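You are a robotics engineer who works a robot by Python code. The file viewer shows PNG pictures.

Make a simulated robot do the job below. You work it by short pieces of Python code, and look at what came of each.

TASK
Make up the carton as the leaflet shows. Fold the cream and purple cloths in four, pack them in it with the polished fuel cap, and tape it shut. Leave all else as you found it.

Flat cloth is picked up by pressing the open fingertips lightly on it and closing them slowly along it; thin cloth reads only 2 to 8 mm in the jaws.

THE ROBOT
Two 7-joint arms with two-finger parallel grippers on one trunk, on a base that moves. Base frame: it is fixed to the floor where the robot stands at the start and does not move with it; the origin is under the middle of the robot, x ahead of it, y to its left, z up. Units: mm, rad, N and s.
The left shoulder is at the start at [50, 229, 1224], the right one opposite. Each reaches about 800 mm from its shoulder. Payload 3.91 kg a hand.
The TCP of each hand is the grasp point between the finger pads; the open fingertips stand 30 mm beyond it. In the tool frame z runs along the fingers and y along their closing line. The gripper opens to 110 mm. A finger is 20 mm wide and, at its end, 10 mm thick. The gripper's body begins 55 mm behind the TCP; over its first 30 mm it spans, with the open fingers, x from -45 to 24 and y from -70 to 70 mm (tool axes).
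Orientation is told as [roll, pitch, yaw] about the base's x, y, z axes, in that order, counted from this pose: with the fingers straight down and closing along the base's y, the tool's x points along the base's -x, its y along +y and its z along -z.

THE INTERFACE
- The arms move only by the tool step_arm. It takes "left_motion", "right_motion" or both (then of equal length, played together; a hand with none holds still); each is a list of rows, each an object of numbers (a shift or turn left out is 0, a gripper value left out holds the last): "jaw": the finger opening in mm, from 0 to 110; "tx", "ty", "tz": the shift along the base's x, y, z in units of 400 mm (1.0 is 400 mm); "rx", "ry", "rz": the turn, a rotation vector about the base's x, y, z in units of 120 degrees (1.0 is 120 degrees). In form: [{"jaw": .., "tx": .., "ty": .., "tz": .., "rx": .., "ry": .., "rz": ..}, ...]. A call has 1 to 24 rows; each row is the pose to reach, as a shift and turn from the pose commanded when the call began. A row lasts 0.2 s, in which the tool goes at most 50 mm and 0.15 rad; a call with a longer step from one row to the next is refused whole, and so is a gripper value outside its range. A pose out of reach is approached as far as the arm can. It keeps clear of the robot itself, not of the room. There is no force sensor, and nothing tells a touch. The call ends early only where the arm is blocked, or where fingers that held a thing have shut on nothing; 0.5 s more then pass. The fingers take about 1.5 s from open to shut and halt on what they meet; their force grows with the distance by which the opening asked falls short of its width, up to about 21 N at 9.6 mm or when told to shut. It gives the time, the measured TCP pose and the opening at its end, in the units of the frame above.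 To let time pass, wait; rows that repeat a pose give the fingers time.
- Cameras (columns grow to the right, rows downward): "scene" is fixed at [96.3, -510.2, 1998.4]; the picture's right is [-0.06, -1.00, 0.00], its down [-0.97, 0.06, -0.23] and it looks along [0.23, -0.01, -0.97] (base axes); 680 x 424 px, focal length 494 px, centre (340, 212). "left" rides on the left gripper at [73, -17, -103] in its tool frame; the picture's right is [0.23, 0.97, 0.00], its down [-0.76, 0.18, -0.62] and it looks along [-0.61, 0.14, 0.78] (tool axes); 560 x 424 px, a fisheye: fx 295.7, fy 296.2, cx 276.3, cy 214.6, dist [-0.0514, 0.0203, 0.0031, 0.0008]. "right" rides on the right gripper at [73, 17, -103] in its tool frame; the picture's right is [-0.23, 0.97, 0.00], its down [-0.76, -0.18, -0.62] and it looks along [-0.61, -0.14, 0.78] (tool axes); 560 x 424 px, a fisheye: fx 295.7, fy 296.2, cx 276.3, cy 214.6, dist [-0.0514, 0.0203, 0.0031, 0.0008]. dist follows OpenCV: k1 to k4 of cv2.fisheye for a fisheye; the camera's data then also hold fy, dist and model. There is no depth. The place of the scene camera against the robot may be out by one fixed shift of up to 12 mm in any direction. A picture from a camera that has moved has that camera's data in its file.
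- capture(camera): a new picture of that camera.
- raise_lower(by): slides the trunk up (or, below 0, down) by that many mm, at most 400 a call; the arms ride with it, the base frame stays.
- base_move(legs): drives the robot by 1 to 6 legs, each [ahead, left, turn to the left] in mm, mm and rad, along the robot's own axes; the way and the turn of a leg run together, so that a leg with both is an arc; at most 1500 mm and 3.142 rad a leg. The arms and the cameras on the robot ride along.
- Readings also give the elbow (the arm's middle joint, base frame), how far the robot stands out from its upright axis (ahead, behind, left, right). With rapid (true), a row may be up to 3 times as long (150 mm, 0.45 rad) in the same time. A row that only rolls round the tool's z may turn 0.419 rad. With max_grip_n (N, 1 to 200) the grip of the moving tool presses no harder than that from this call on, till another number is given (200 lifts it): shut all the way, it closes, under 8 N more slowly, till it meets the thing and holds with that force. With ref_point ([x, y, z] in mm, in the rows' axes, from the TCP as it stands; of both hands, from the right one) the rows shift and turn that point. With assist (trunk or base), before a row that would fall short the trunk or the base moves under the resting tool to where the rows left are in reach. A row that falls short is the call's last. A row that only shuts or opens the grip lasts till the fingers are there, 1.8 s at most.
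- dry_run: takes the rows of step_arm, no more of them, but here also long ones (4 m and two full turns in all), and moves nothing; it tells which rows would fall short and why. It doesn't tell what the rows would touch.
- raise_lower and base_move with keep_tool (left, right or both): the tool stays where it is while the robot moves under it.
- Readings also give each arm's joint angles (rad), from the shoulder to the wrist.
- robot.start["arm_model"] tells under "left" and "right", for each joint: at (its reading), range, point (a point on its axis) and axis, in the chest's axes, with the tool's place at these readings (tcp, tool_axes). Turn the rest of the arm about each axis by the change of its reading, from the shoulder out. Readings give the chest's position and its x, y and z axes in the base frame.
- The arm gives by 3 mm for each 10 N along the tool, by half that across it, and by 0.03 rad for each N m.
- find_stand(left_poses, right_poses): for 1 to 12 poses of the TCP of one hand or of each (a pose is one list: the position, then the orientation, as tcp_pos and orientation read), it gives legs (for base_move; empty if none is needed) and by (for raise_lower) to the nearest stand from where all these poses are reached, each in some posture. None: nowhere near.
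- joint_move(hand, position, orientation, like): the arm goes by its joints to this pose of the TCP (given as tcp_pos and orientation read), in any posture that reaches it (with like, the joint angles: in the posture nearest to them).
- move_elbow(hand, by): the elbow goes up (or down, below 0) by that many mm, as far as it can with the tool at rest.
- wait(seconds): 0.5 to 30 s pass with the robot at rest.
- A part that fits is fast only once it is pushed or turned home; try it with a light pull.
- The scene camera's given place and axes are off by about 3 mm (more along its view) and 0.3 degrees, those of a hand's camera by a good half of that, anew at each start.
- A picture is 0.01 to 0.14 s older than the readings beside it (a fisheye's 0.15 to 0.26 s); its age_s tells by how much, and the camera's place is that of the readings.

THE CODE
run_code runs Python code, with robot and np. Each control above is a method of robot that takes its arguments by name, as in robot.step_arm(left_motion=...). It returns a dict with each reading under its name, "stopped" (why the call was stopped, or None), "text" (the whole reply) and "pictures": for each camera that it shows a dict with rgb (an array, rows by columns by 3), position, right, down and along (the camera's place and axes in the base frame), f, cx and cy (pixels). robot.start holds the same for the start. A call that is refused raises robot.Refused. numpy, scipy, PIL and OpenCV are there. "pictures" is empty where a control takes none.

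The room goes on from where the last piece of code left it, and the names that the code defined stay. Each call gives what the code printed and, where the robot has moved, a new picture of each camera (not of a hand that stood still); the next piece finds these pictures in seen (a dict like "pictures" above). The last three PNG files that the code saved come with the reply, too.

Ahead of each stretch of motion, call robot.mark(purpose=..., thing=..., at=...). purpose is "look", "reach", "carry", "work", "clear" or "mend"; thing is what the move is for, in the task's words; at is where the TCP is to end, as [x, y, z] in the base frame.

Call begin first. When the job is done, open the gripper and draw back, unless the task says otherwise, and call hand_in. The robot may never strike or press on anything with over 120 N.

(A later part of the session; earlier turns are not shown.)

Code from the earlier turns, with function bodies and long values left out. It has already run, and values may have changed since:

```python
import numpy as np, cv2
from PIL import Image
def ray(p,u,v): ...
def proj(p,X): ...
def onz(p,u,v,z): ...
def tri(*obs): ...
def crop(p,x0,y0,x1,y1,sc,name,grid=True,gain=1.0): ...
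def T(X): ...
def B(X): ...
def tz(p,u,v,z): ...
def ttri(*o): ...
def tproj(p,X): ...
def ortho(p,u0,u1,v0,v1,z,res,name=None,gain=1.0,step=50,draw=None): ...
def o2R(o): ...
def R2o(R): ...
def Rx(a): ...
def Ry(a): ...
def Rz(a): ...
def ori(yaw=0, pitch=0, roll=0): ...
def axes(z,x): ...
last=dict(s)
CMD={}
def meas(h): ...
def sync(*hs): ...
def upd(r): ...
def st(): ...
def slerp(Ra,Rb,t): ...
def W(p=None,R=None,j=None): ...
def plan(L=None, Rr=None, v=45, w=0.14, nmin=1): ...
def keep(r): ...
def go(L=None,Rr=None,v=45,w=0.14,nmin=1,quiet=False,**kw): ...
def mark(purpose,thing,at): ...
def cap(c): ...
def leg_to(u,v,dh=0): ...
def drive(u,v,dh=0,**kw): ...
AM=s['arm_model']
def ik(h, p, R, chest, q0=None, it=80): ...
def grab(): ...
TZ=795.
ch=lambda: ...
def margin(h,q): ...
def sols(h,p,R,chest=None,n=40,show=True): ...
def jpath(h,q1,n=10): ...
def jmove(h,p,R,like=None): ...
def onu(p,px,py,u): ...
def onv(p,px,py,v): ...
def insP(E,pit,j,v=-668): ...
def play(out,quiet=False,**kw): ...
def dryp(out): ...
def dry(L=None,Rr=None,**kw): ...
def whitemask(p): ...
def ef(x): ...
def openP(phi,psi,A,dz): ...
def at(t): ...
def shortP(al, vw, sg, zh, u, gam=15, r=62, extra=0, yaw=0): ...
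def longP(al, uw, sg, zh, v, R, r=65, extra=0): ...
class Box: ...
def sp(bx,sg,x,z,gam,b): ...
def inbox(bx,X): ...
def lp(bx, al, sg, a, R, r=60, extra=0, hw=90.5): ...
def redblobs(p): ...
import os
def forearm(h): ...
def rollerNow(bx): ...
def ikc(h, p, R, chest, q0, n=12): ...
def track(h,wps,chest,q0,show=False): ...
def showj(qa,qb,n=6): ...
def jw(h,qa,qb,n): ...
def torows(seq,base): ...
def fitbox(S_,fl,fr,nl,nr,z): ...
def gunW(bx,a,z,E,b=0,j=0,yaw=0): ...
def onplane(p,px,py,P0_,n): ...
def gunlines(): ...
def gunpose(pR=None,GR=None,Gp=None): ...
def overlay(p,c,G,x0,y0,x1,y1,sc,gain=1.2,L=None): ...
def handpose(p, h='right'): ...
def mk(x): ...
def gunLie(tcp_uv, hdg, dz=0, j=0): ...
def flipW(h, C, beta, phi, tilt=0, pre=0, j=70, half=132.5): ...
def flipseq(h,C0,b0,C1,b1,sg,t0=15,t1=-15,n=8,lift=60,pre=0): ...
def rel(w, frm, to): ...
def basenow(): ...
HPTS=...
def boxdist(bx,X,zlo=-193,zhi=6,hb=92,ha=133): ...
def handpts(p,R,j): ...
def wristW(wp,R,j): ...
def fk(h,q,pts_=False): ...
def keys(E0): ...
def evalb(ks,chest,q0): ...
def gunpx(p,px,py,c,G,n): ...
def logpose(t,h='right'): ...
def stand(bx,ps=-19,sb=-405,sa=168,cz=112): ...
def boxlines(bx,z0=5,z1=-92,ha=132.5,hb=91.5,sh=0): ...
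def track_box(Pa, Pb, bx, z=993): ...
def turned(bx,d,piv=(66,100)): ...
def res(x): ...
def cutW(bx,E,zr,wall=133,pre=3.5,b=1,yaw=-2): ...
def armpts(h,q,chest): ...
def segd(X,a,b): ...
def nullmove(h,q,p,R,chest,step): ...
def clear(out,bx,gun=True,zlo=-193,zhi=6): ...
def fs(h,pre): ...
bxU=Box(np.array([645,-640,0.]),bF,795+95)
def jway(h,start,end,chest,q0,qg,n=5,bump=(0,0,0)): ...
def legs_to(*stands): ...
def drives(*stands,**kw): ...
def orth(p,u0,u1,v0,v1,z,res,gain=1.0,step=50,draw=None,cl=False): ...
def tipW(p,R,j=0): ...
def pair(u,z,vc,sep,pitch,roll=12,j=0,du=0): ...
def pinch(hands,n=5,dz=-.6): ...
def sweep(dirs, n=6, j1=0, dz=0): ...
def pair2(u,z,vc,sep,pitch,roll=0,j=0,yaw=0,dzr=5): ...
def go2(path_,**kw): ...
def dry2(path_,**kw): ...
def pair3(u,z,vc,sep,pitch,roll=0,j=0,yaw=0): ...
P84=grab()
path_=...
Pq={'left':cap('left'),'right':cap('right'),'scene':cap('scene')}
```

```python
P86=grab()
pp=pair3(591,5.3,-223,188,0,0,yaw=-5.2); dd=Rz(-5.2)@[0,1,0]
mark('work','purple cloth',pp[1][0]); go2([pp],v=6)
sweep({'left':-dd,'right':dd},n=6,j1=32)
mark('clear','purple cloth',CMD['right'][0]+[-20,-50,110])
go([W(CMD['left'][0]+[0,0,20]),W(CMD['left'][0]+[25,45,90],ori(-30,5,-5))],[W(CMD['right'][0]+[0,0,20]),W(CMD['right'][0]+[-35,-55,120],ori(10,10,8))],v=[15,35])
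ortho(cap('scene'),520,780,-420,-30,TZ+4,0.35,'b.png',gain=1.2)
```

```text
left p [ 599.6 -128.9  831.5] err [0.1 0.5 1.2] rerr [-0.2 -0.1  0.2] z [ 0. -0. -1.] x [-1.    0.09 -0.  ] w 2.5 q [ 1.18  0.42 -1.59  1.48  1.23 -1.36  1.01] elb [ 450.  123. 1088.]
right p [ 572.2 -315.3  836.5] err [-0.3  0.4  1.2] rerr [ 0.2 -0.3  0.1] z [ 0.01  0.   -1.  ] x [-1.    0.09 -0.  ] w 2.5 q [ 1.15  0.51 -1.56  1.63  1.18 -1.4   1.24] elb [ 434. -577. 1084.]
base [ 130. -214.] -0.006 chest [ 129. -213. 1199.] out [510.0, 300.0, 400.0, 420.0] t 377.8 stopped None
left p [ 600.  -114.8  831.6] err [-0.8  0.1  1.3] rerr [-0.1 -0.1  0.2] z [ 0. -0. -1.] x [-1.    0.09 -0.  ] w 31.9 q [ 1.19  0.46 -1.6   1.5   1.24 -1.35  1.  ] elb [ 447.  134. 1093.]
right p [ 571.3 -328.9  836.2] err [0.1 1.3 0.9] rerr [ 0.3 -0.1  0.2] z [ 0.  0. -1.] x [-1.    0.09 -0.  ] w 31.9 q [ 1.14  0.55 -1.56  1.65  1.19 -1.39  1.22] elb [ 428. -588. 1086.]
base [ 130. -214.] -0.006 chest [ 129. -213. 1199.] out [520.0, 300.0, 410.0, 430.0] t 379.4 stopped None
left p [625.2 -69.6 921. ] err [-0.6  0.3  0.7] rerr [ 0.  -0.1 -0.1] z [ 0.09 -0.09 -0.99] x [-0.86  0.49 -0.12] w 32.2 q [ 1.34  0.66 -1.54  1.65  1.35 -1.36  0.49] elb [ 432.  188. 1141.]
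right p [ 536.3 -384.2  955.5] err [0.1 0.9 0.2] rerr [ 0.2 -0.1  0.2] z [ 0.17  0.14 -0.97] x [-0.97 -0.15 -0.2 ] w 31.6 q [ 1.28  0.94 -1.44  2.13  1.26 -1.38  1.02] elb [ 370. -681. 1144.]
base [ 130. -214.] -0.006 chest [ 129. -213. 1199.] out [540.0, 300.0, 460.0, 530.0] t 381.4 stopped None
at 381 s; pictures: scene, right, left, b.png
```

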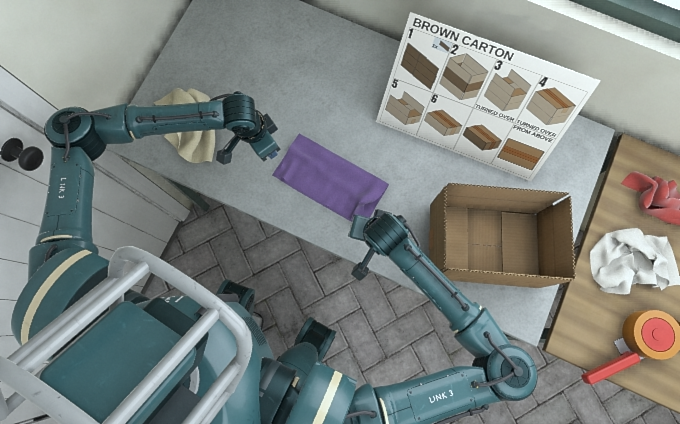

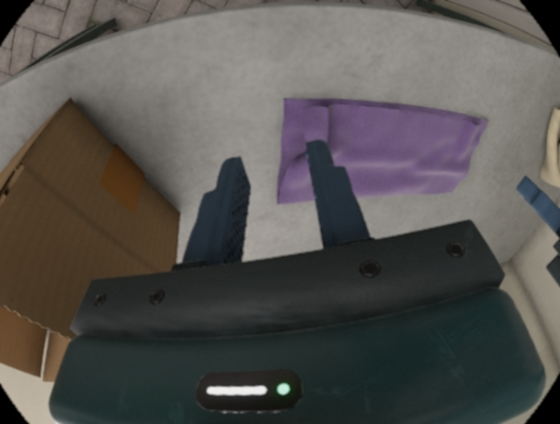

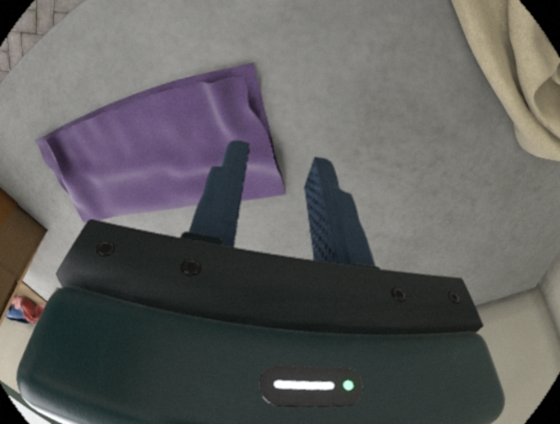

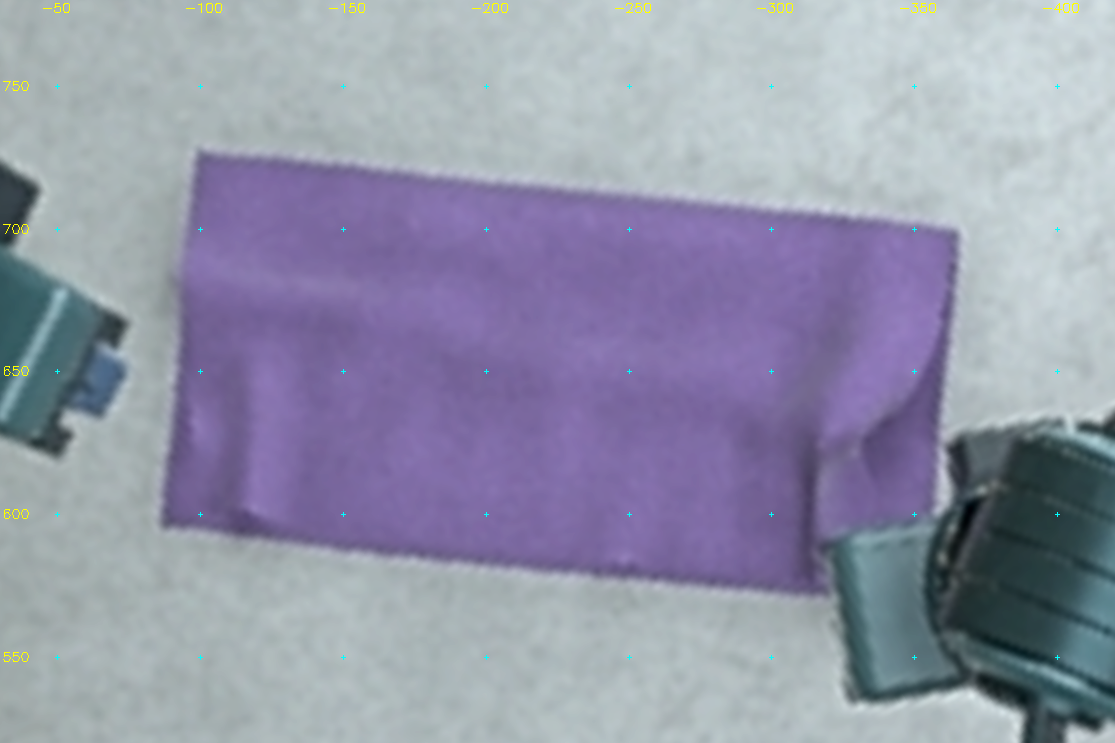

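```python
P87=grab()
crop(P87['right'],260,80,400,220,7,'a.png',gain=1.6); crop(P87['left'],160,45,310,215,6,'b.png',gain=1.7)
for nm,pc,q in (('NL',P87['left'],(253,63.5)),('FL',P87['left'],(285,194)),('NR',P87['right'],(284.5,98)),('FR',P87['right'],(277,203))): print(nm,tz(pc,*q,TZ+5).round(1))
```

```text
NL [593.4 -85.  800. ]
FL [723.1 -97.7 800. ]
NR [ 564.1 -354.8  800. ]
FR [ 700.2 -368.6  800. ]
at 381 s; pictures: a.png, b.png
```

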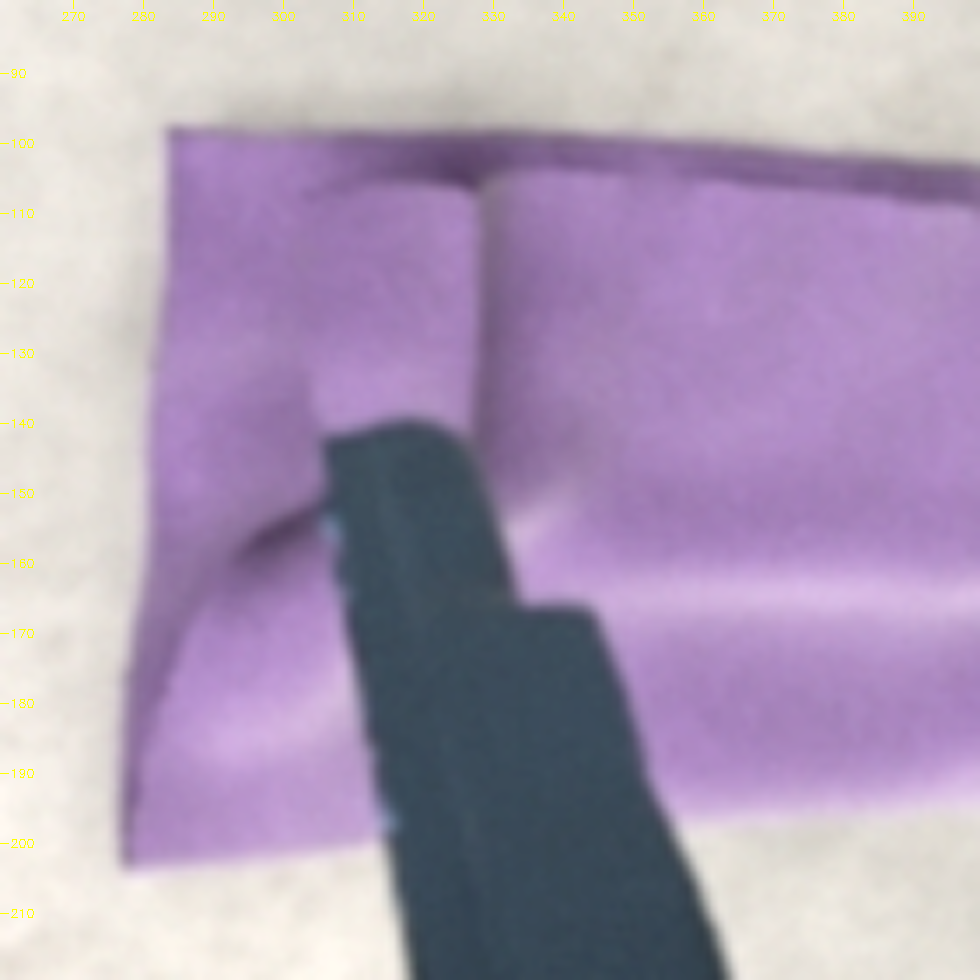

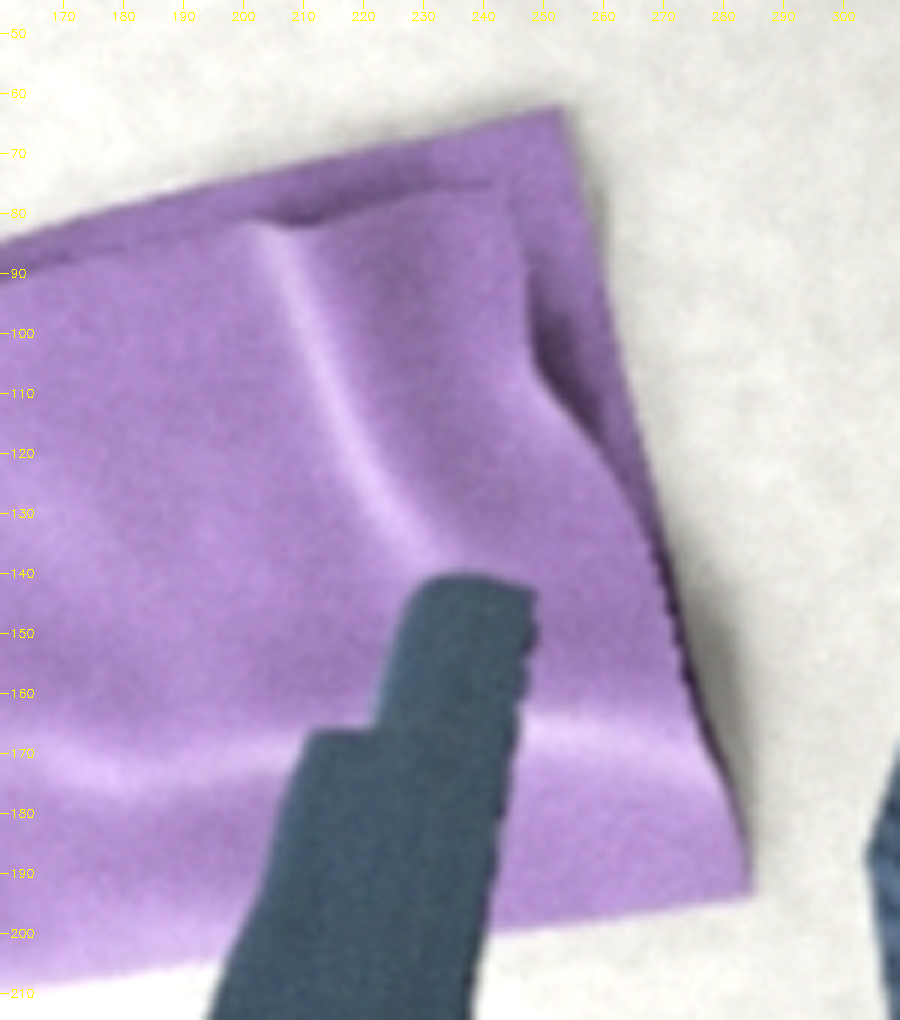

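```python
NL,FL_,NR,FR_=np.array([594.,-85,0]),np.array([724.,-98,0]),np.array([566.,-354,0]),np.array([700.,-368,0])
m_=((NR+FR_)-(NL+FL_))/2; Ls=np.linalg.norm(m_); m_/=Ls; f_=np.array([-m_[1],m_[0],0]); ys=np.degrees(np.arctan2(f_[1],f_[0])); print(Ls,m_,f_,ys)
def endpair(s,z,j,tilt=0,lean=20,near=NL,sn=19,sf=110,ys=ys,zoff=(0,4.7)):
    # s: distance along the strip from its left end; left hand at the far side, right hand at the near side
    Rr=Rz(ys)@Rx(tilt)@ori(0,lean); Rl=Rz(ys)@Rx(tilt)@ori(180,-lean); m=Rz(ys)@[0,-1,0]; f=Rz(ys)@[1,0,0]; e=10*np.sin(np.radians(lean))
    return tipW(near+m*s+f*sf+[0,0,TZ+z+e+zoff[0]],Rl,j),tipW(near+m*s+f*sn+[0,0,TZ+z+e+zoff[1]],Rr,j)
J=34; s0=14+J/2; s1=14+J-1.5
fold2=[endpair(s0,45,J),endpair(s0,5,J),endpair(s1,5,0),endpair(s1+15,45,0),endpair(100,78,0,5),endpair(145,85,0,12),endpair(190,62,0,20),endpair(Ls-46,22,0,25),endpair(Ls+5,30,30,25)]
for stn in [(200,-290,1199,-.25),(205,-280,1170,-.3),(200,-260,1170,-.2)]:
    print(stn,track('left',[p[0] for p in fold2],np.array(stn),np.array([1.3,.3,-1.5,1.,1.5,-1.6,-1.8])),track('right',[p[1] for p in fold2],np.array(stn),np.array(last['right_joint angles'])))
HPTS=np.vstack([HPTS,[[-72,y,z] for y in(-25,25) for z in(-85,-135)]])
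for a,b in fold2:
    XL,XR=handpts(*a),handpts(*b); print(round(((XL@f_).min()-(XR@f_).max())),round(boxdist(bxU,np.vstack([XL,XR]),-95,95)),end=' | ')
```

```text
270.7512696184452 [-0.096 -0.995  0.   ] [ 0.995 -0.096  0.   ] -5.510553558761301
(200, -290, 1199, -0.25) (0.08, 0.6) (0.03, 72.3)
(205, -280, 1170, -0.3) (0.23, 0.7) (0.03, 73.5)
(200, -260, 1170, -0.2) (0.03, 17.9) (0.03, 7.5)
34 287 | 34 287 | 34 271 | 34 256 | 34 207 | 34 149 | 34 91 | 34 46 | 34 4 |
at 381 s; pictures: none, as the robot has not moved
```

```python
import time
S=cap('scene'); 
Image.fromarray(cv2.resize(S['rgb'],None,fx=2,fy=2,interpolation=cv2.INTER_CUBIC)).save('scene.png')
ortho(S,440,1100,-900,380,TZ,1.0,'orth.png')
Lp=cap('left'); Rp=cap('right')
Image.fromarray(np.hstack([Lp['rgb'],Rp['rgb']])).save('hands.png')
st()
print(AM['left']['range'],AM['right']['range'])
print(len(fold2)); 
for a,b in fold2: print(a[0].round(),a[1][:,2].round(2),a[2],'|',b[0].round(),b[1][:,2].round(2),b[2])
```

```text
left p [625.2 -69.6 921. ] err [-0.6  0.3  0.7] rerr [ 0.  -0.1 -0.1] z [ 0.09 -0.09 -0.99] x [-0.86  0.49 -0.12] w 32.2 q [ 1.34  0.66 -1.54  1.65  1.35 -1.36  0.49] elb [ 432.  188. 1141.]
right p [ 536.3 -384.2  955.5] err [0.1 0.9 0.2] rerr [ 0.2 -0.1  0.2] z [ 0.17  0.14 -0.97] x [-0.97 -0.15 -0.2 ] w 31.6 q [ 1.28  0.94 -1.44  2.13  1.26 -1.38  1.02] elb [ 370. -681. 1144.]
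base [ 130. -214.] -0.006 chest [ 129. -213. 1199.] out [540.0, 300.0, 460.0, 530.0] t 381.4 stopped None
[[-1.15192, 2.96706], [-0.40143, 2.56563], [-2.56563, 2.56563], [0.03491, 2.51327], [-2.86234, 2.86234], [-2.00713, 2.00713], [-3.00197, 3.00197]] [[-1.15192, 2.96706], [-0.40143, 2.56563], [-2.56563, 2.56563], [0.03491, 2.51327], [-2.86234, 2.86234], [-2.00713, 2.00713], [-3.00197, 3.00197]]
9
[ 711. -127.  872.] [-0.34  0.03 -0.94] 34 | [ 600. -117.  876.] [ 0.34 -0.03 -0.94] 34
[ 711. -127.  832.] [-0.34  0.03 -0.94] 34 | [ 600. -117.  836.] [ 0.34 -0.03 -0.94] 34
[ 709. -143.  832.] [-0.34  0.03 -0.94] 0 | [ 598. -132.  836.] [ 0.34 -0.03 -0.94] 0
[ 708. -158.  872.] [-0.34  0.03 -0.94] 0 | [ 597. -147.  876.] [ 0.34 -0.03 -0.94] 0
[ 704. -199.  905.] [-0.33  0.11 -0.94] 0 | [ 593. -188.  909.] [ 0.35  0.05 -0.94] 0
[ 699. -247.  911.] [-0.32  0.23 -0.92] 0 | [ 588. -236.  916.] [ 0.36  0.16 -0.92] 0
[ 695. -295.  887.] [-0.31  0.35 -0.88] 0 | [ 584. -285.  892.] [ 0.37  0.29 -0.88] 0
[ 691. -332.  846.] [-0.3   0.43 -0.85] 0 | [ 580. -321.  851.] [ 0.38  0.36 -0.85] 0
[ 686. -383.  854.] [-0.3   0.43 -0.85] 30 | [ 575. -372.  859.] [ 0.38  0.36 -0.85] 30
at 381 s; pictures: scene.png, orth.png, hands.png
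```

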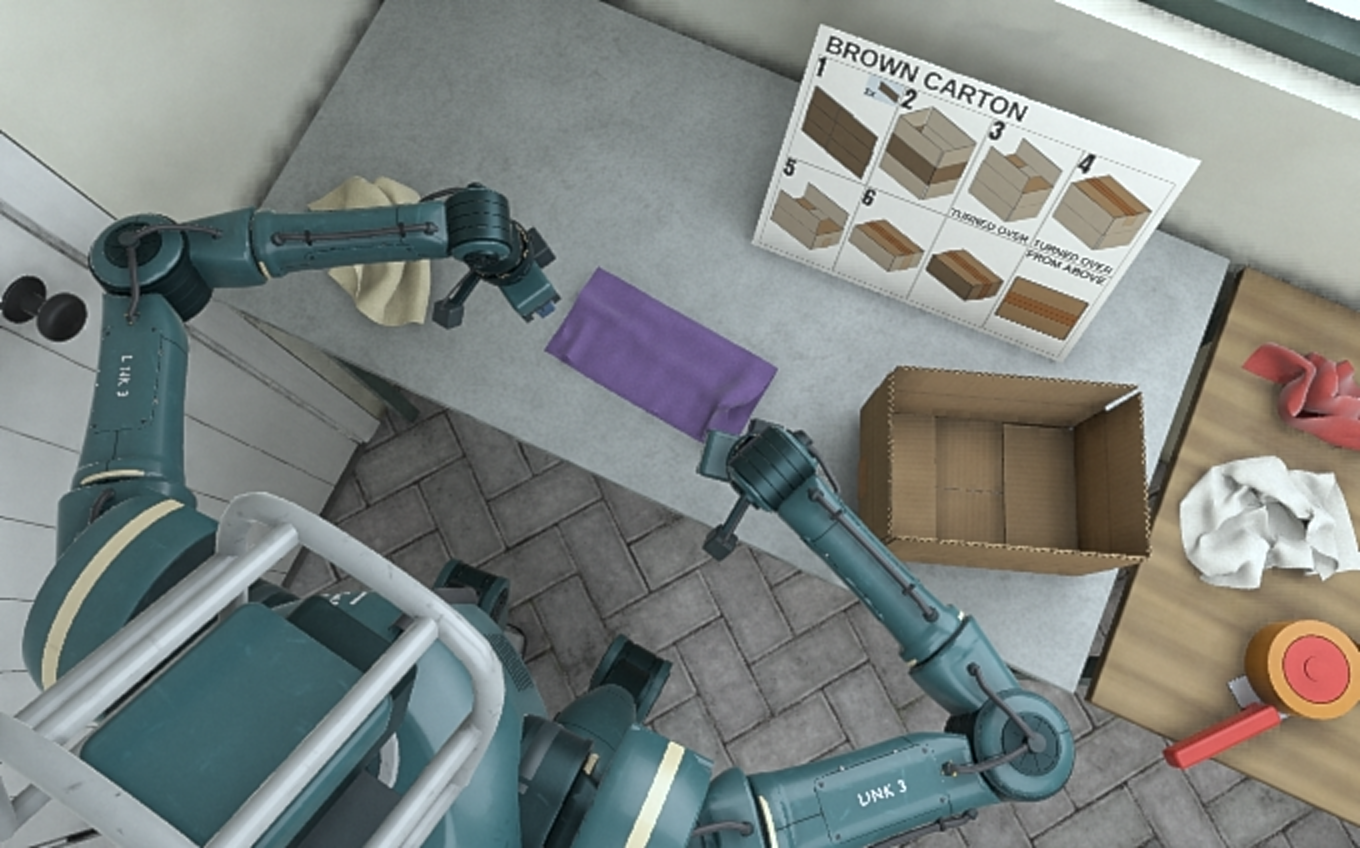

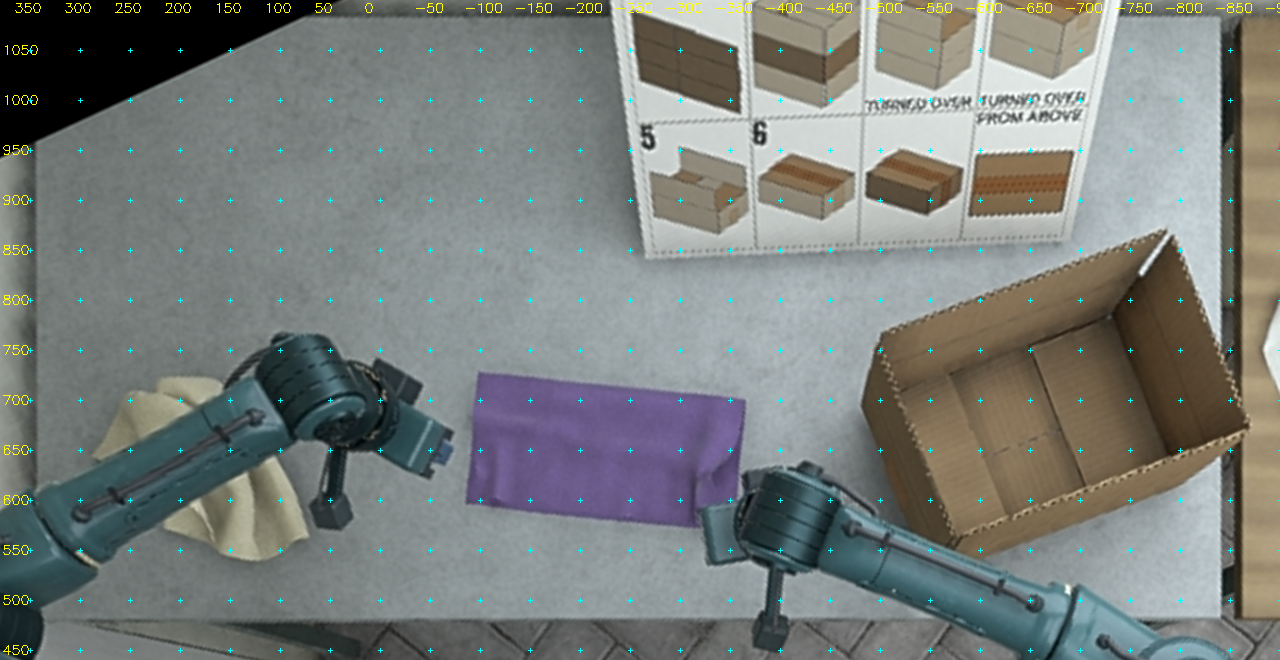

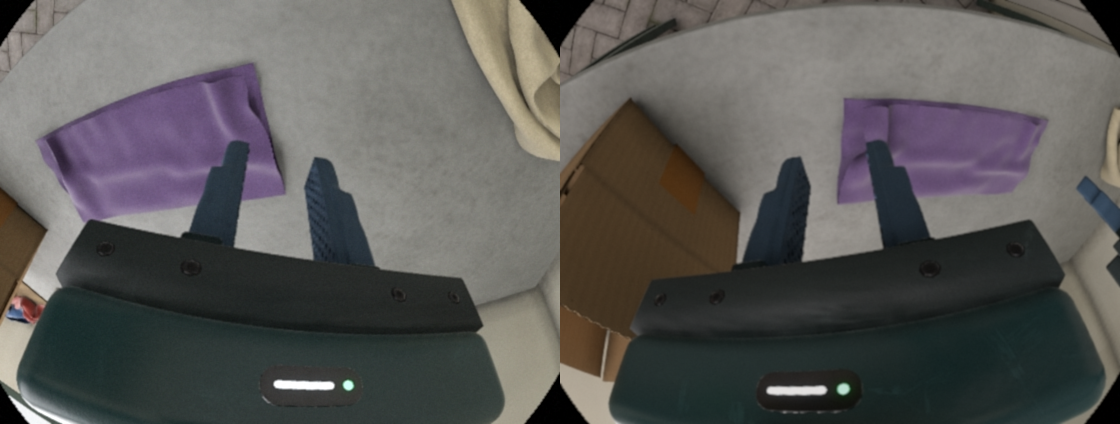

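```python
NLp=np.array([594,-85,0.]); NRp=np.array([566,-354,0.]); FLp=np.array([724,-98,0.]); FRp=np.array([700,-368,0.])
def midpair(s,z,j,tilt=0,lean=18,sn=17,sf=114,near=(NLp+NRp)/2,ys=ys,zoff=(0,4.7)):
    # s: shift along the strip to the right from its middle line
    return endpair(s,z,j,tilt,lean,near,sn,sf,ys,zoff)
def mkfold(J=40):
    return [midpair(0,45,J),midpair(0,4,J),midpair(0,4,0),midpair(25,70,0),midpair(95,142,0),midpair(70,118,0,-8),midpair(10,55,0,-20),midpair(-50,10,0,-25),midpair(-75,50,30,-25)]
f2=mkfold()
for a,b in f2: print(a[0].round(),a[1][:,2].round(2),'|',b[0].round(),b[1][:,2].round(2), np.linalg.norm(handpts(*a)[:,None]-handpts(*b)[None],axis=-1).min().round(), boxdist(bxU,handpts(*a),-95,100).round(), boxdist(bxU,handpts(*b),-95,100).round())
chest=np.array([200,-260,1170,-0.2])
print('L'); sl=sols('left',f2[1][0][0],f2[1][0][1],chest,n=30)
print('R'); sr=sols('right',f2[1][1][0],f2[1][1][1],chest,n=30)
```

```text
[ 703. -231.  872.] [-0.31  0.03 -0.95] | [ 588. -220.  876.] [ 0.31 -0.03 -0.95] 31.0 183.0 204.0
[ 703. -231.  831.] [-0.31  0.03 -0.95] | [ 588. -220.  835.] [ 0.31 -0.03 -0.95] 31.0 183.0 204.0
[ 703. -231.  831.] [-0.31  0.03 -0.95] | [ 588. -220.  835.] [ 0.31 -0.03 -0.95] 31.0 183.0 204.0
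[ 700. -256.  897.] [-0.31  0.03 -0.95] | [ 585. -245.  901.] [ 0.31 -0.03 -0.95] 31.0 158.0 181.0
[ 694. -326.  969.] [-0.31  0.03 -0.95] | [ 579. -315.  973.] [ 0.31 -0.03 -0.95] 31.0 98.0 129.0
[ 696. -297.  944.] [-0.32 -0.1  -0.94] | [ 581. -286.  949.] [ 0.29 -0.16 -0.94] 31.0 129.0 158.0
[ 703. -232.  880.] [-0.34 -0.29 -0.89] | [ 588. -220.  885.] [ 0.28 -0.35 -0.89] 31.0 205.0 228.0
[ 709. -170.  834.] [-0.35 -0.37 -0.86] | [ 594. -158.  839.] [ 0.27 -0.43 -0.86] 31.0 272.0 293.0
[ 711. -145.  874.] [-0.35 -0.37 -0.86] | [ 596. -134.  879.] [ 0.27 -0.43 -0.86] 31.0 297.0 317.0
L
   [ 1.52  0.34 -2.05  1.18 -1.16  1.3   0.83] m 0.52 elb [ 603.  -19. 1145.]
   [ 1.13  0.39 -1.34  1.18 -1.73  1.67  0.87] m 0.33 elb [ 577.   -2. 1049.]
   [ 0.93  0.3  -0.96  1.18  1.09 -1.87 -2.34] m 0.13 elb [ 553.  -20. 1000.]
   [ 1.73  0.16 -2.52  1.18  2.47 -1.07 -2.5 ] m 0.04 elb [ 602.  -69. 1204.]
   [ 1.74  0.16 -2.54  1.19 -0.66  1.07  0.63] m 0.03 elb [ 602.  -70. 1205.]
R
   [ 1.18 -0.07 -1.7   1.59 -2.28  1.5  -1.52] m 0.33 elb [ 489. -511. 1050.]
   [ 1.49 -0.16 -1.99  1.59  1.14 -1.22  1.8 ] m 0.25 elb [ 512. -489. 1137.]
   [ 0.26 -0.37 -0.84  1.59 -0.27 -1.8   0.7 ] m 0.03 elb [ 314. -389.  899.]
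   [ 0.67 -0.13 -1.22  1.59 -2.83  1.79 -1.96] m 0.03 elb [ 406. -477.  935.]
   [ 1.83 -0.37 -2.31  1.59  1.47 -0.83  1.93] m 0.03 elb [ 501. -426. 1229.]
at 381 s; pictures: none, as the robot has not moved
```

```python
qL0=np.array([1.4,0.3,-1.9,1.2,1.9,-1.4,-2.3]); qR0=np.array([1.49,-0.16,-1.99,1.59,1.14,-1.22,1.8])
t0=time.time(); res=[]
for u,v,dh,z in [(200,-260,-0.2,1170),(205,-220,-0.15,1170),(205,-220,-0.25,1170),(205,-180,-0.2,1170),(205,-180,-0.3,1170),(205,-140,-0.3,1170),(205,-200,-0.1,1170),(205,-200,-0.2,1199),(205,-200,-0.2,1130)]:
    c=np.array([u,v,z,dh])
    print((u,v,dh,z),track('left',[p[0] for p in f2],c,qL0),track('right',[p[1] for p in f2],c,qR0),round(time.time()-t0,1))
```

```text
(200, -260, -0.2, 1170) (0.36, 0.5) (0.03, 61.0) 0.2
(205, -220, -0.15, 1170) (0.35, 0.7) (0.03, 10.6) 0.4
(205, -220, -0.25, 1170) (0.39, 0.5) (0.03, 40.5) 0.6
(205, -180, -0.2, 1170) (0.29, 0.4) (0.05, 0.6) 0.6
(205, -180, -0.3, 1170) (0.38, 0.7) (0.03, 15.4) 0.8
(205, -140, -0.3, 1170) (0.31, 0.4) (0.07, 0.6) 0.9
(205, -200, -0.1, 1170) (0.17, 0.3) (0.08, 0.6) 0.9
(205, -200, -0.2, 1199) (0.37, 0.4) (0.03, 7.6) 1.1
(205, -200, -0.2, 1130) (0.32, 0.4) (0.03, 7.5) 1.2
at 381 s; pictures: none, as the robot has not moved
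```

```python
res=[]
for u in(190,205):
  for v in(-180,-150,-120,-90):
    for dh in(-0.25,-0.18,-0.1):
      for z in(1140,1199):
        c=np.array([u,v,z,dh]); a=track('left',[p[0] for p in f2],c,qL0); b=track('right',[p[1] for p in f2],c,qR0)
        res.append((min(a[0],b[0]) if max(a[1],b[1])<1.5 else -1,(u,v,dh,z),a,b))
res.sort(key=lambda r:-r[0])
for r in res[:10]: print(r)
c=np.array([res[0][1][0],res[0][1][1],res[0][1][3],res[0][1][2]])
track('left',[p[0] for p in f2],c,qL0,True); track('right',[p[1] for p in f2],c,qR0,True)
```

```text
(0.09, (190, -150, -0.25, 1199), (0.17, 0.7), (0.09, 0.3))
(0.09, (205, -150, -0.25, 1199), (0.24, 0.5), (0.09, 0.6))
(0.08, (190, -150, -0.25, 1140), (0.19, 0.4), (0.08, 0.5))
(0.08, (205, -150, -0.25, 1140), (0.25, 0.6), (0.08, 0.5))
(0.07, (205, -180, -0.18, 1199), (0.24, 0.5), (0.07, 0.3))
(0.07, (205, -150, -0.18, 1140), (0.07, 0.6), (0.14, 0.5))
(0.06, (190, -180, -0.18, 1140), (0.19, 0.3), (0.06, 0.4))
(0.06, (190, -180, -0.18, 1199), (0.17, 0.8), (0.06, 0.3))
(0.06, (205, -180, -0.18, 1140), (0.25, 0.6), (0.06, 0.4))
(0.05, (205, -180, -0.1, 1140), (0.05, 0.4), (0.13, 0.4))
    [ 1.37  0.11 -1.73  0.86  1.78 -1.5  -2.26] 0.51 0.7 elb [ 593.   -0. 1133.]
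    [ 1.26  0.06 -1.66  0.74  1.67 -1.48 -2.32] 0.47 0.2 elb [ 581.  -14. 1102.]
    [ 1.24  0.06 -1.61  0.74  1.63 -1.5  -2.32] 0.47 0.2 elb [ 580.  -13. 1098.]
    [ 1.36  0.05 -1.61  0.81  1.71 -1.58 -2.24] 0.43 0.3 elb [ 588.  -20. 1134.]
    [ 1.49 -0.23 -1.61  0.46  1.79 -1.7  -2.29] 0.17 0.4 elb [ 560. -101. 1174.]
    [ 1.43  0.02 -1.57  0.81  1.8  -1.55 -2.24] 0.42 0.3 elb [ 589.  -30. 1155.]
    [ 1.23  0.31 -1.46  1.05  1.76 -1.37 -2.38] 0.62 0.1 elb [ 590.   62. 1101.]
    [ 1.08  0.46 -1.36  1.08  1.74 -1.33 -2.56] 0.44 0.4 elb [ 572.  112. 1068.]
    [ 1.12  0.56 -1.31  1.21  1.75 -1.4  -2.52] 0.48 0.1 elb [ 572.  141. 1084.]
    [ 1.41  0.18 -1.87  1.79  1.01 -1.29  1.61] 0.58 0.2 elb [ 467. -495. 1145.]
    [ 1.24  0.19 -1.81  1.72  0.87 -1.31  1.54] 0.59 0.0 elb [ 452. -495. 1094.]
    [ 1.18  0.2  -1.75  1.72  0.83 -1.36  1.5 ] 0.61 0.2 elb [ 445. -497. 1079.]
    [ 1.32  0.3  -1.69  1.88  0.96 -1.43  1.5 ] 0.58 0.1 elb [ 447. -527. 1121.]
    [ 1.5   0.54 -1.65  2.06  1.15 -1.44  1.4 ] 0.46 0.3 elb [ 414. -590. 1178.]
    [ 1.55  0.34 -1.79  1.96  1.14 -1.49  1.5 ] 0.52 0.2 elb [ 450. -540. 1189.]
    [ 1.44 -0.03 -1.91  1.64  1.1  -1.59  1.55] 0.37 0.0 elb [ 485. -433. 1153.]
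    [ 1.15 -0.25 -1.79  1.28  0.84 -1.75  1.4 ] 0.15 0.0 elb [ 465. -359. 1073.]
    [ 1.2  -0.32 -1.73  1.26  0.88 -1.82  1.39] 0.09 0.2 elb [ 470. -339. 1091.]
at 381 s; pictures: none, as the robot has not moved
```

```python
def mkfold(J=40):
    return [midpair(0,45,J),midpair(0,4,J),midpair(0,4,0),midpair(25,70,0),midpair(95,140,0),midpair(75,116,0,-5),midpair(18,55,0,-14),midpair(-35,12,0,-18),midpair(-52,50,30,-18)]
f2=mkfold(); res=[]
for u in(195,210):
  for v in(-210,-180,-150):
    for dh in(-0.35,-0.27,-0.2):
        z=1190
        c=np.array([u,v,z,dh]); a=track('left',[p[0] for p in f2],c,qL0); b=track('right',[p[1] for p in f2],c,qR0)
        res.append((min(a[0],b[0]) if max(a[1],b[1])<1.5 else -1,(u,v,dh,z),a,b))
res.sort(key=lambda r:-r[0])
for r in res[:8]: print(r)
```

```text
(0.21, (195, -150, -0.27, 1190), (0.25, 0.5), (0.21, 0.7))
(0.21, (210, -150, -0.27, 1190), (0.3, 0.4), (0.21, 0.4))
(0.19, (195, -180, -0.2, 1190), (0.25, 0.5), (0.19, 0.6))
(0.19, (210, -180, -0.2, 1190), (0.3, 0.4), (0.19, 0.6))
(0.15, (210, -150, -0.35, 1190), (0.39, 0.7), (0.15, 0.6))
(0.14, (195, -150, -0.35, 1190), (0.37, 0.4), (0.14, 0.6))
(0.14, (210, -180, -0.27, 1190), (0.39, 0.6), (0.14, 0.7))
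(0.14, (210, -150, -0.2, 1190), (0.14, 0.7), (0.27, 0.6))
at 381 s; pictures: none, as the robot has not moved
```

```python
STF=(205,-155,-0.26); now=basenow()
pre=midpair(0,75,40)
wl=rel(pre[0],STF,now); wr=rel(pre[1],STF,now)
chest=np.r_[ch(),now[2]]
pl=jway('left',(CMD['left'][0],CMD['left'][1],32),wl,chest,np.array(last['left_joint angles']),np.array([1.4,0.15,-1.75,0.95,1.8,-1.5,-2.26]),n=5)
pr=jway('right',(CMD['right'][0],CMD['right'][1],32),wr,chest,np.array(last['right_joint angles']),np.array([1.45,0.2,-1.87,1.8,1.05,-1.29,1.6]),n=5)
for a,b in zip(pl,pr): print(a[0].round(),a[1][:,2].round(2),a[1][:,0].round(2),'|',b[0].round(),b[1][:,2].round(2), np.linalg.norm(handpts(*a)[:,None]-handpts(*b)[None],axis=-1).min().round())
out=plan(pl,pr); print(len(out['left'])); dryp(out)
```

```text
left [ 1.34  0.66 -1.54  1.65  1.35 -1.36  0.49] [ 1.41  0.2  -1.69  1.05  1.78 -1.53 -2.15] 0.5 [ 484.   57. 1147.]
right [ 1.28  0.93 -1.44  2.12  1.26 -1.38  1.02] [ 1.41  0.19 -1.79  1.87  1.03 -1.39  1.61] 0.1 [ 481. -485. 1146.]
[629. -86. 911.] [-0.   -0.07 -1.  ] [-0.53  0.85 -0.06] | [ 540. -343.  943.] [ 0.17  0.13 -0.98] 124.0
[ 630. -104.  904.] [-0.09 -0.06 -0.99] [-0.07  1.   -0.06] | [ 539. -301.  932.] [ 0.19  0.11 -0.98] 82.0
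[ 631. -122.  901.] [-0.17 -0.05 -0.98] [ 0.4   0.91 -0.12] | [ 535. -260.  922.] [ 0.21  0.08 -0.97] 42.0
[ 631. -142.  900.] [-0.24 -0.05 -0.97] [ 0.77  0.6  -0.22] | [ 527. -220.  914.] [ 0.25  0.06 -0.97] 34.0
[ 631. -163.  902.] [-0.31 -0.05 -0.95] [ 0.94  0.15 -0.31] | [ 517. -181.  906.] [ 0.31  0.05 -0.95] 31.0
20
every row is in reach
at 381 s; pictures: scene
```

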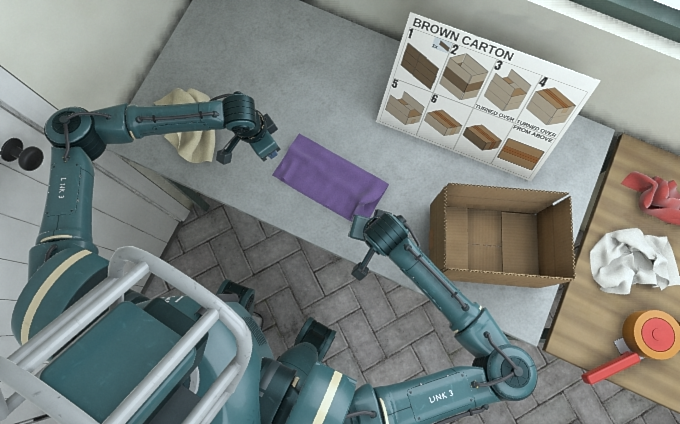

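```python
for i,d in enumerate((0,6,12,10,0)): pr[i]=W(pr[i][0]-[d,0,0],pr[i][1],pr[i][2])
mark('reach','purple cloth',pre[0][0])
ok=go(pl,pr)
if ok: drive(*STF)
```

```text
left p [ 630.9 -163.1  901.7] err [-0.2  0.1  0.1] rerr [0.2 0.  0.1] z [-0.31 -0.05 -0.95] x [ 0.94  0.15 -0.31] w 41.2 q [ 1.33  0.2  -1.54  1.04  1.64 -1.61 -2.14] elb [ 480.   57. 1127.]
right p [ 517.  -181.1  906.5] err [0.  0.3 0.2] rerr [ 0.2  0.1 -0.2] z [ 0.3   0.05 -0.95] x [-0.94 -0.14 -0.31] w 40.6 q [ 1.23  0.22 -1.61  1.88  0.91 -1.54  1.51] elb [ 468. -491. 1096.]
base [ 130. -214.] -0.006 chest [ 129. -213. 1199.] out [630.0, 300.0, 330.0, 320.0] t 385.9 stopped None
left p [ 701.  -232.3  901.7] err [0. 0. 0.] rerr [0. 0. 0.] z [-0.31  0.03 -0.95] x [ 0.95 -0.09 -0.31] w 41.2 q [ 1.33  0.2  -1.54  1.04  1.64 -1.61 -2.14] elb [ 610.   19. 1126.]
right p [ 586.5 -221.6  906.2] err [0. 0. 0.] rerr [0. 0. 0.] z [ 0.31 -0.03 -0.95] x [-0.95  0.1  -0.31] w 40.6 q [ 1.23  0.22 -1.61  1.88  0.91 -1.54  1.51] elb [ 460. -509. 1096.]
base [ 205. -153.] -0.256 chest [ 203. -155. 1199.] out [620.0, 300.0, 330.0, 320.0] t 387.4 stopped None
at 387 s; pictures: scene, right, left
```

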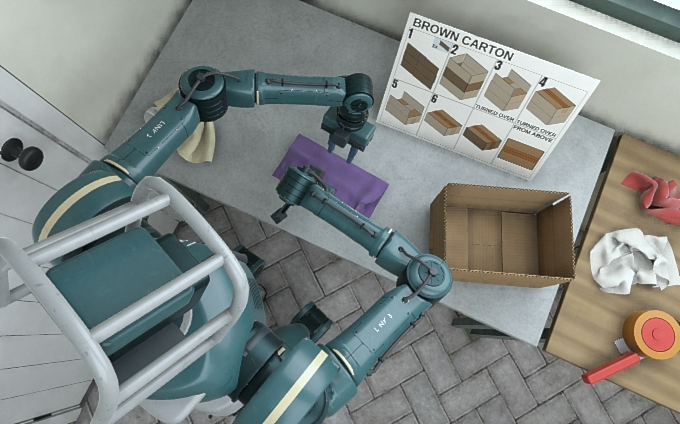

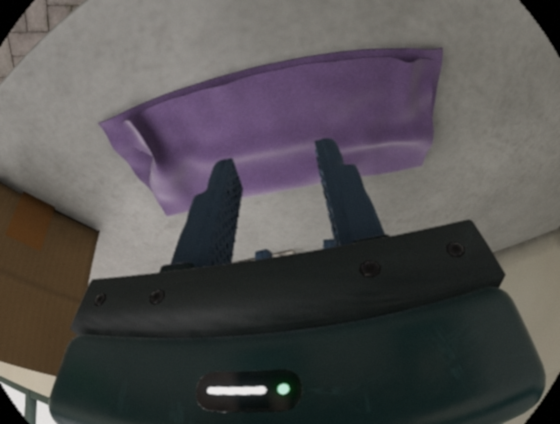

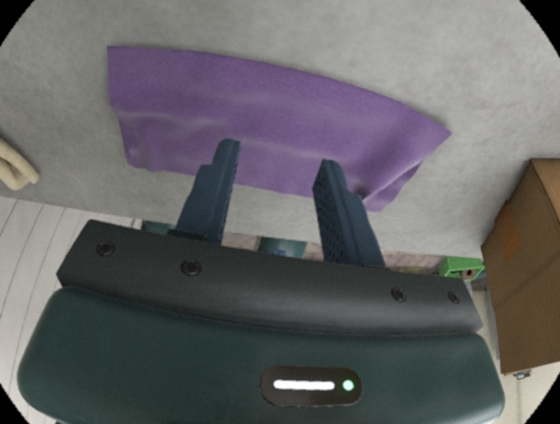

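```python
P=grab()
pin=midpair(0,4,40)
def tips(w):
    p,R,j=w; return [p+R@[x,s*(j/2+d),30] for x in(-10,10) for s in(-1,1) for d in(0,10)]
dr=tips(pin[0])+tips(pin[1])
a=orth(P['left'],540,760,-400,-50,TZ+5,0.5,gain=1.5,draw=dr); b=orth(P['right'],540,760,-400,-50,TZ+9,0.5,gain=1.5,draw=dr)
Image.fromarray(np.vstack([a,b])).save('o.png')
print(np.round(dr,1))
```

```text
[[ 685.9 -209.6  805.2]
 [ 686.9 -199.7  805.2]
 [ 682.1 -249.4  805.2]
 [ 681.1 -259.4  805.2]
 [ 704.9 -211.5  799. ]
 [ 705.8 -201.5  799. ]
 [ 701.  -251.3  799. ]
 [ 700.1 -261.2  799. ]
 [ 604.5 -242.   809.9]
 [ 603.5 -251.9  809.9]
 [ 608.3 -202.1  809.9]
 [ 609.3 -192.2  809.9]
 [ 585.5 -240.1  803.7]
 [ 584.6 -250.1  803.7]
 [ 589.4 -200.3  803.7]
 [ 590.3 -190.4  803.7]]
at 387 s; pictures: o.png
```

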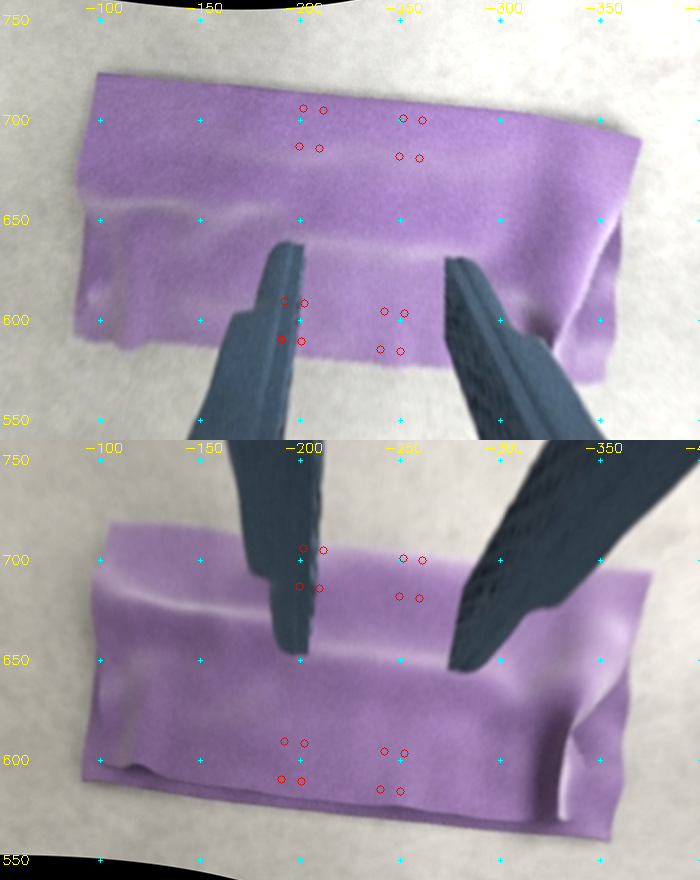

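```python
import functools
mp=lambda s,z,j,t=0: midpair(s+2.5,z,j,t,sn=11,sf=113)
pin=mp(0,4,40)
mark('reach','purple cloth',pin[0][0])
go2([mp(0,25,40),mp(0,10,40),pin])
```

```text
left p [ 702.  -233.9  832.5] err [ 0.6 -0.1  1.9] rerr [ 0.1 -0.  -0.1] z [-0.31  0.03 -0.95] x [ 0.95 -0.09 -0.31] w 38.4 q [ 1.22  0.13 -1.56  0.88  1.57 -1.51 -2.24] elb [ 597.   -0. 1092.]
right p [ 581.6 -222.   836.6] err [0.1 0.2 1.3] rerr [ 0.1 -0.1  0.2] z [ 0.31 -0.03 -0.95] x [-0.95  0.09 -0.31] w 37.8 q [ 1.11  0.22 -1.7   1.79  0.76 -1.43  1.5 ] elb [ 447. -505. 1061.]
base [ 205. -153.] -0.256 chest [ 203. -154. 1199.] out [630.0, 300.0, 310.0, 330.0] t 388.7 stopped None
at 389 s; pictures: scene, right, left
```

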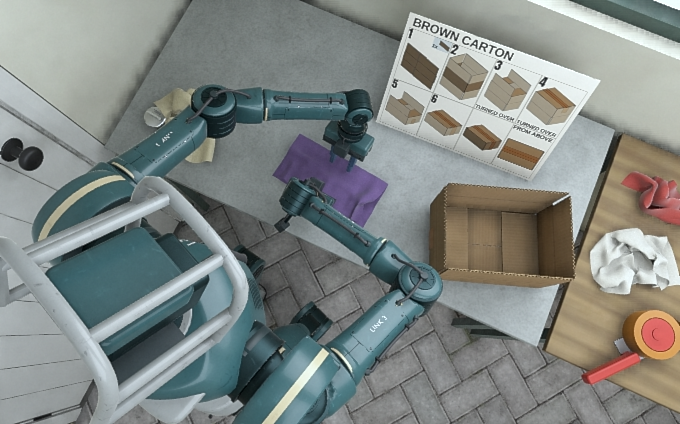

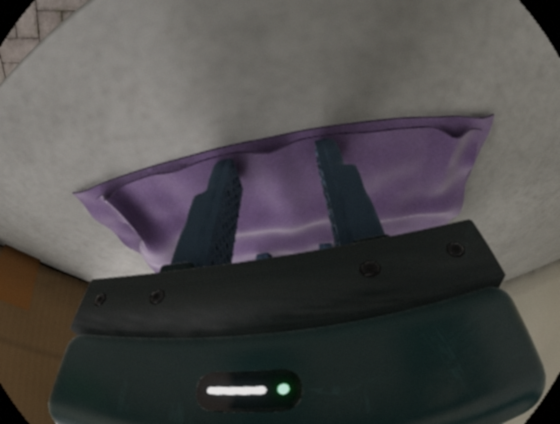

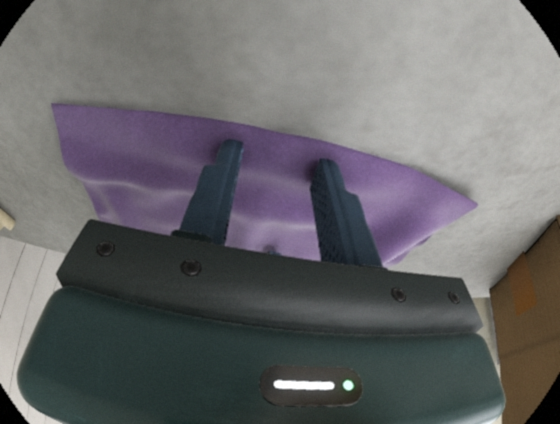

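```python
mark('work','purple cloth',pin[0][0])
o={}
for h,dz in(('left',-0.6),('right',-1.2)):
    p,R=CMD[h]; o[h]=[(p+[0,0,dz*min(1,(i+1)/2)],R,j) for i,j in enumerate((34,28,22,16,0,0))]
play(o)
```

```text
left p [ 701.7 -233.7  832.4] err [0.3 0.  2.4] rerr [ 0.1 -0.1  0.1] z [-0.31  0.03 -0.95] x [ 0.95 -0.09 -0.31] w 7.6 q [ 1.22  0.13 -1.56  0.88  1.57 -1.51 -2.24] elb [ 597.   -0. 1092.]
right p [ 581.6 -221.6  836.5] err [0.1 0.6 2.4] rerr [-0.1 -0.2  0. ] z [ 0.31 -0.03 -0.95] x [-0.95  0.09 -0.31] w 3.4 q [ 1.12  0.21 -1.72  1.78  0.77 -1.42  1.52] elb [ 449. -503. 1064.]
base [ 205. -153.] -0.256 chest [ 203. -154. 1199.] out [630.0, 300.0, 310.0, 320.0] t 395.9 stopped None
at 396 s; pictures: scene, right, left
```

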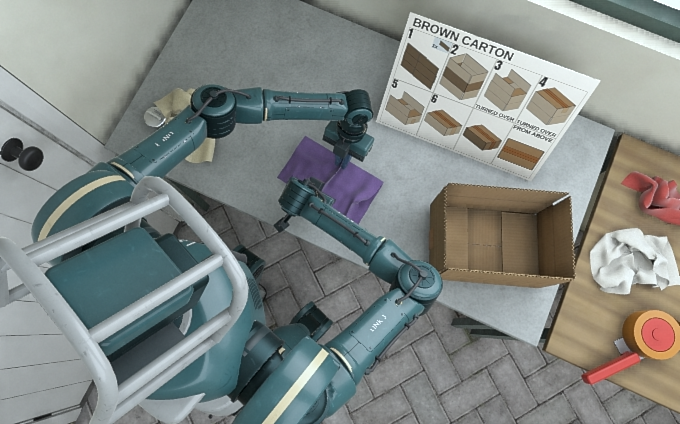

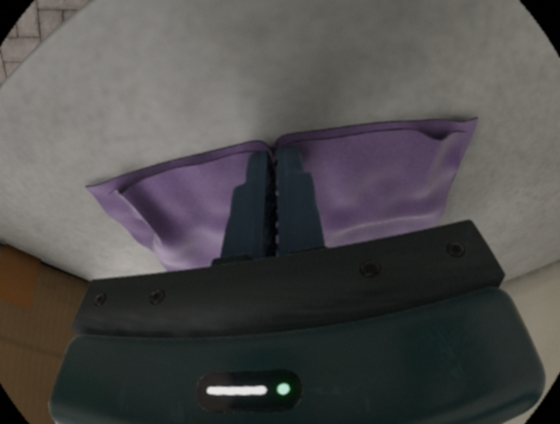

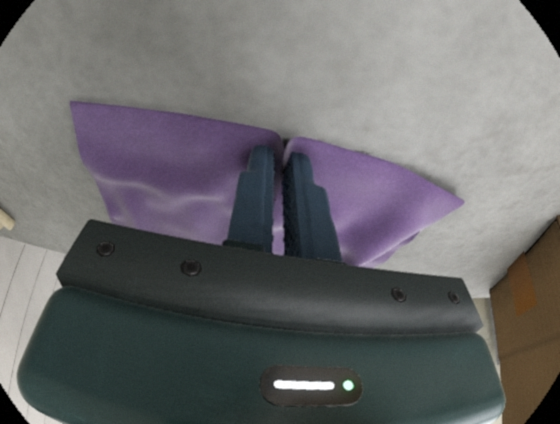

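```python
P=grab()
crop(P['right'],200,100,350,270,5,'a.png',gain=1.8); crop(P['left'],200,100,350,270,5,'b.png',gain=1.8)
Image.fromarray(np.hstack([np.array(Image.open('a.png')),np.array(Image.open('b.png'))])).save('c.png'); os.remove('a.png'); os.remove('b.png')
crop(P['scene'],260,115,400,235,7,'s.png',gain=1.3)
```

```text
at 396 s; pictures: c.png, s.png
```

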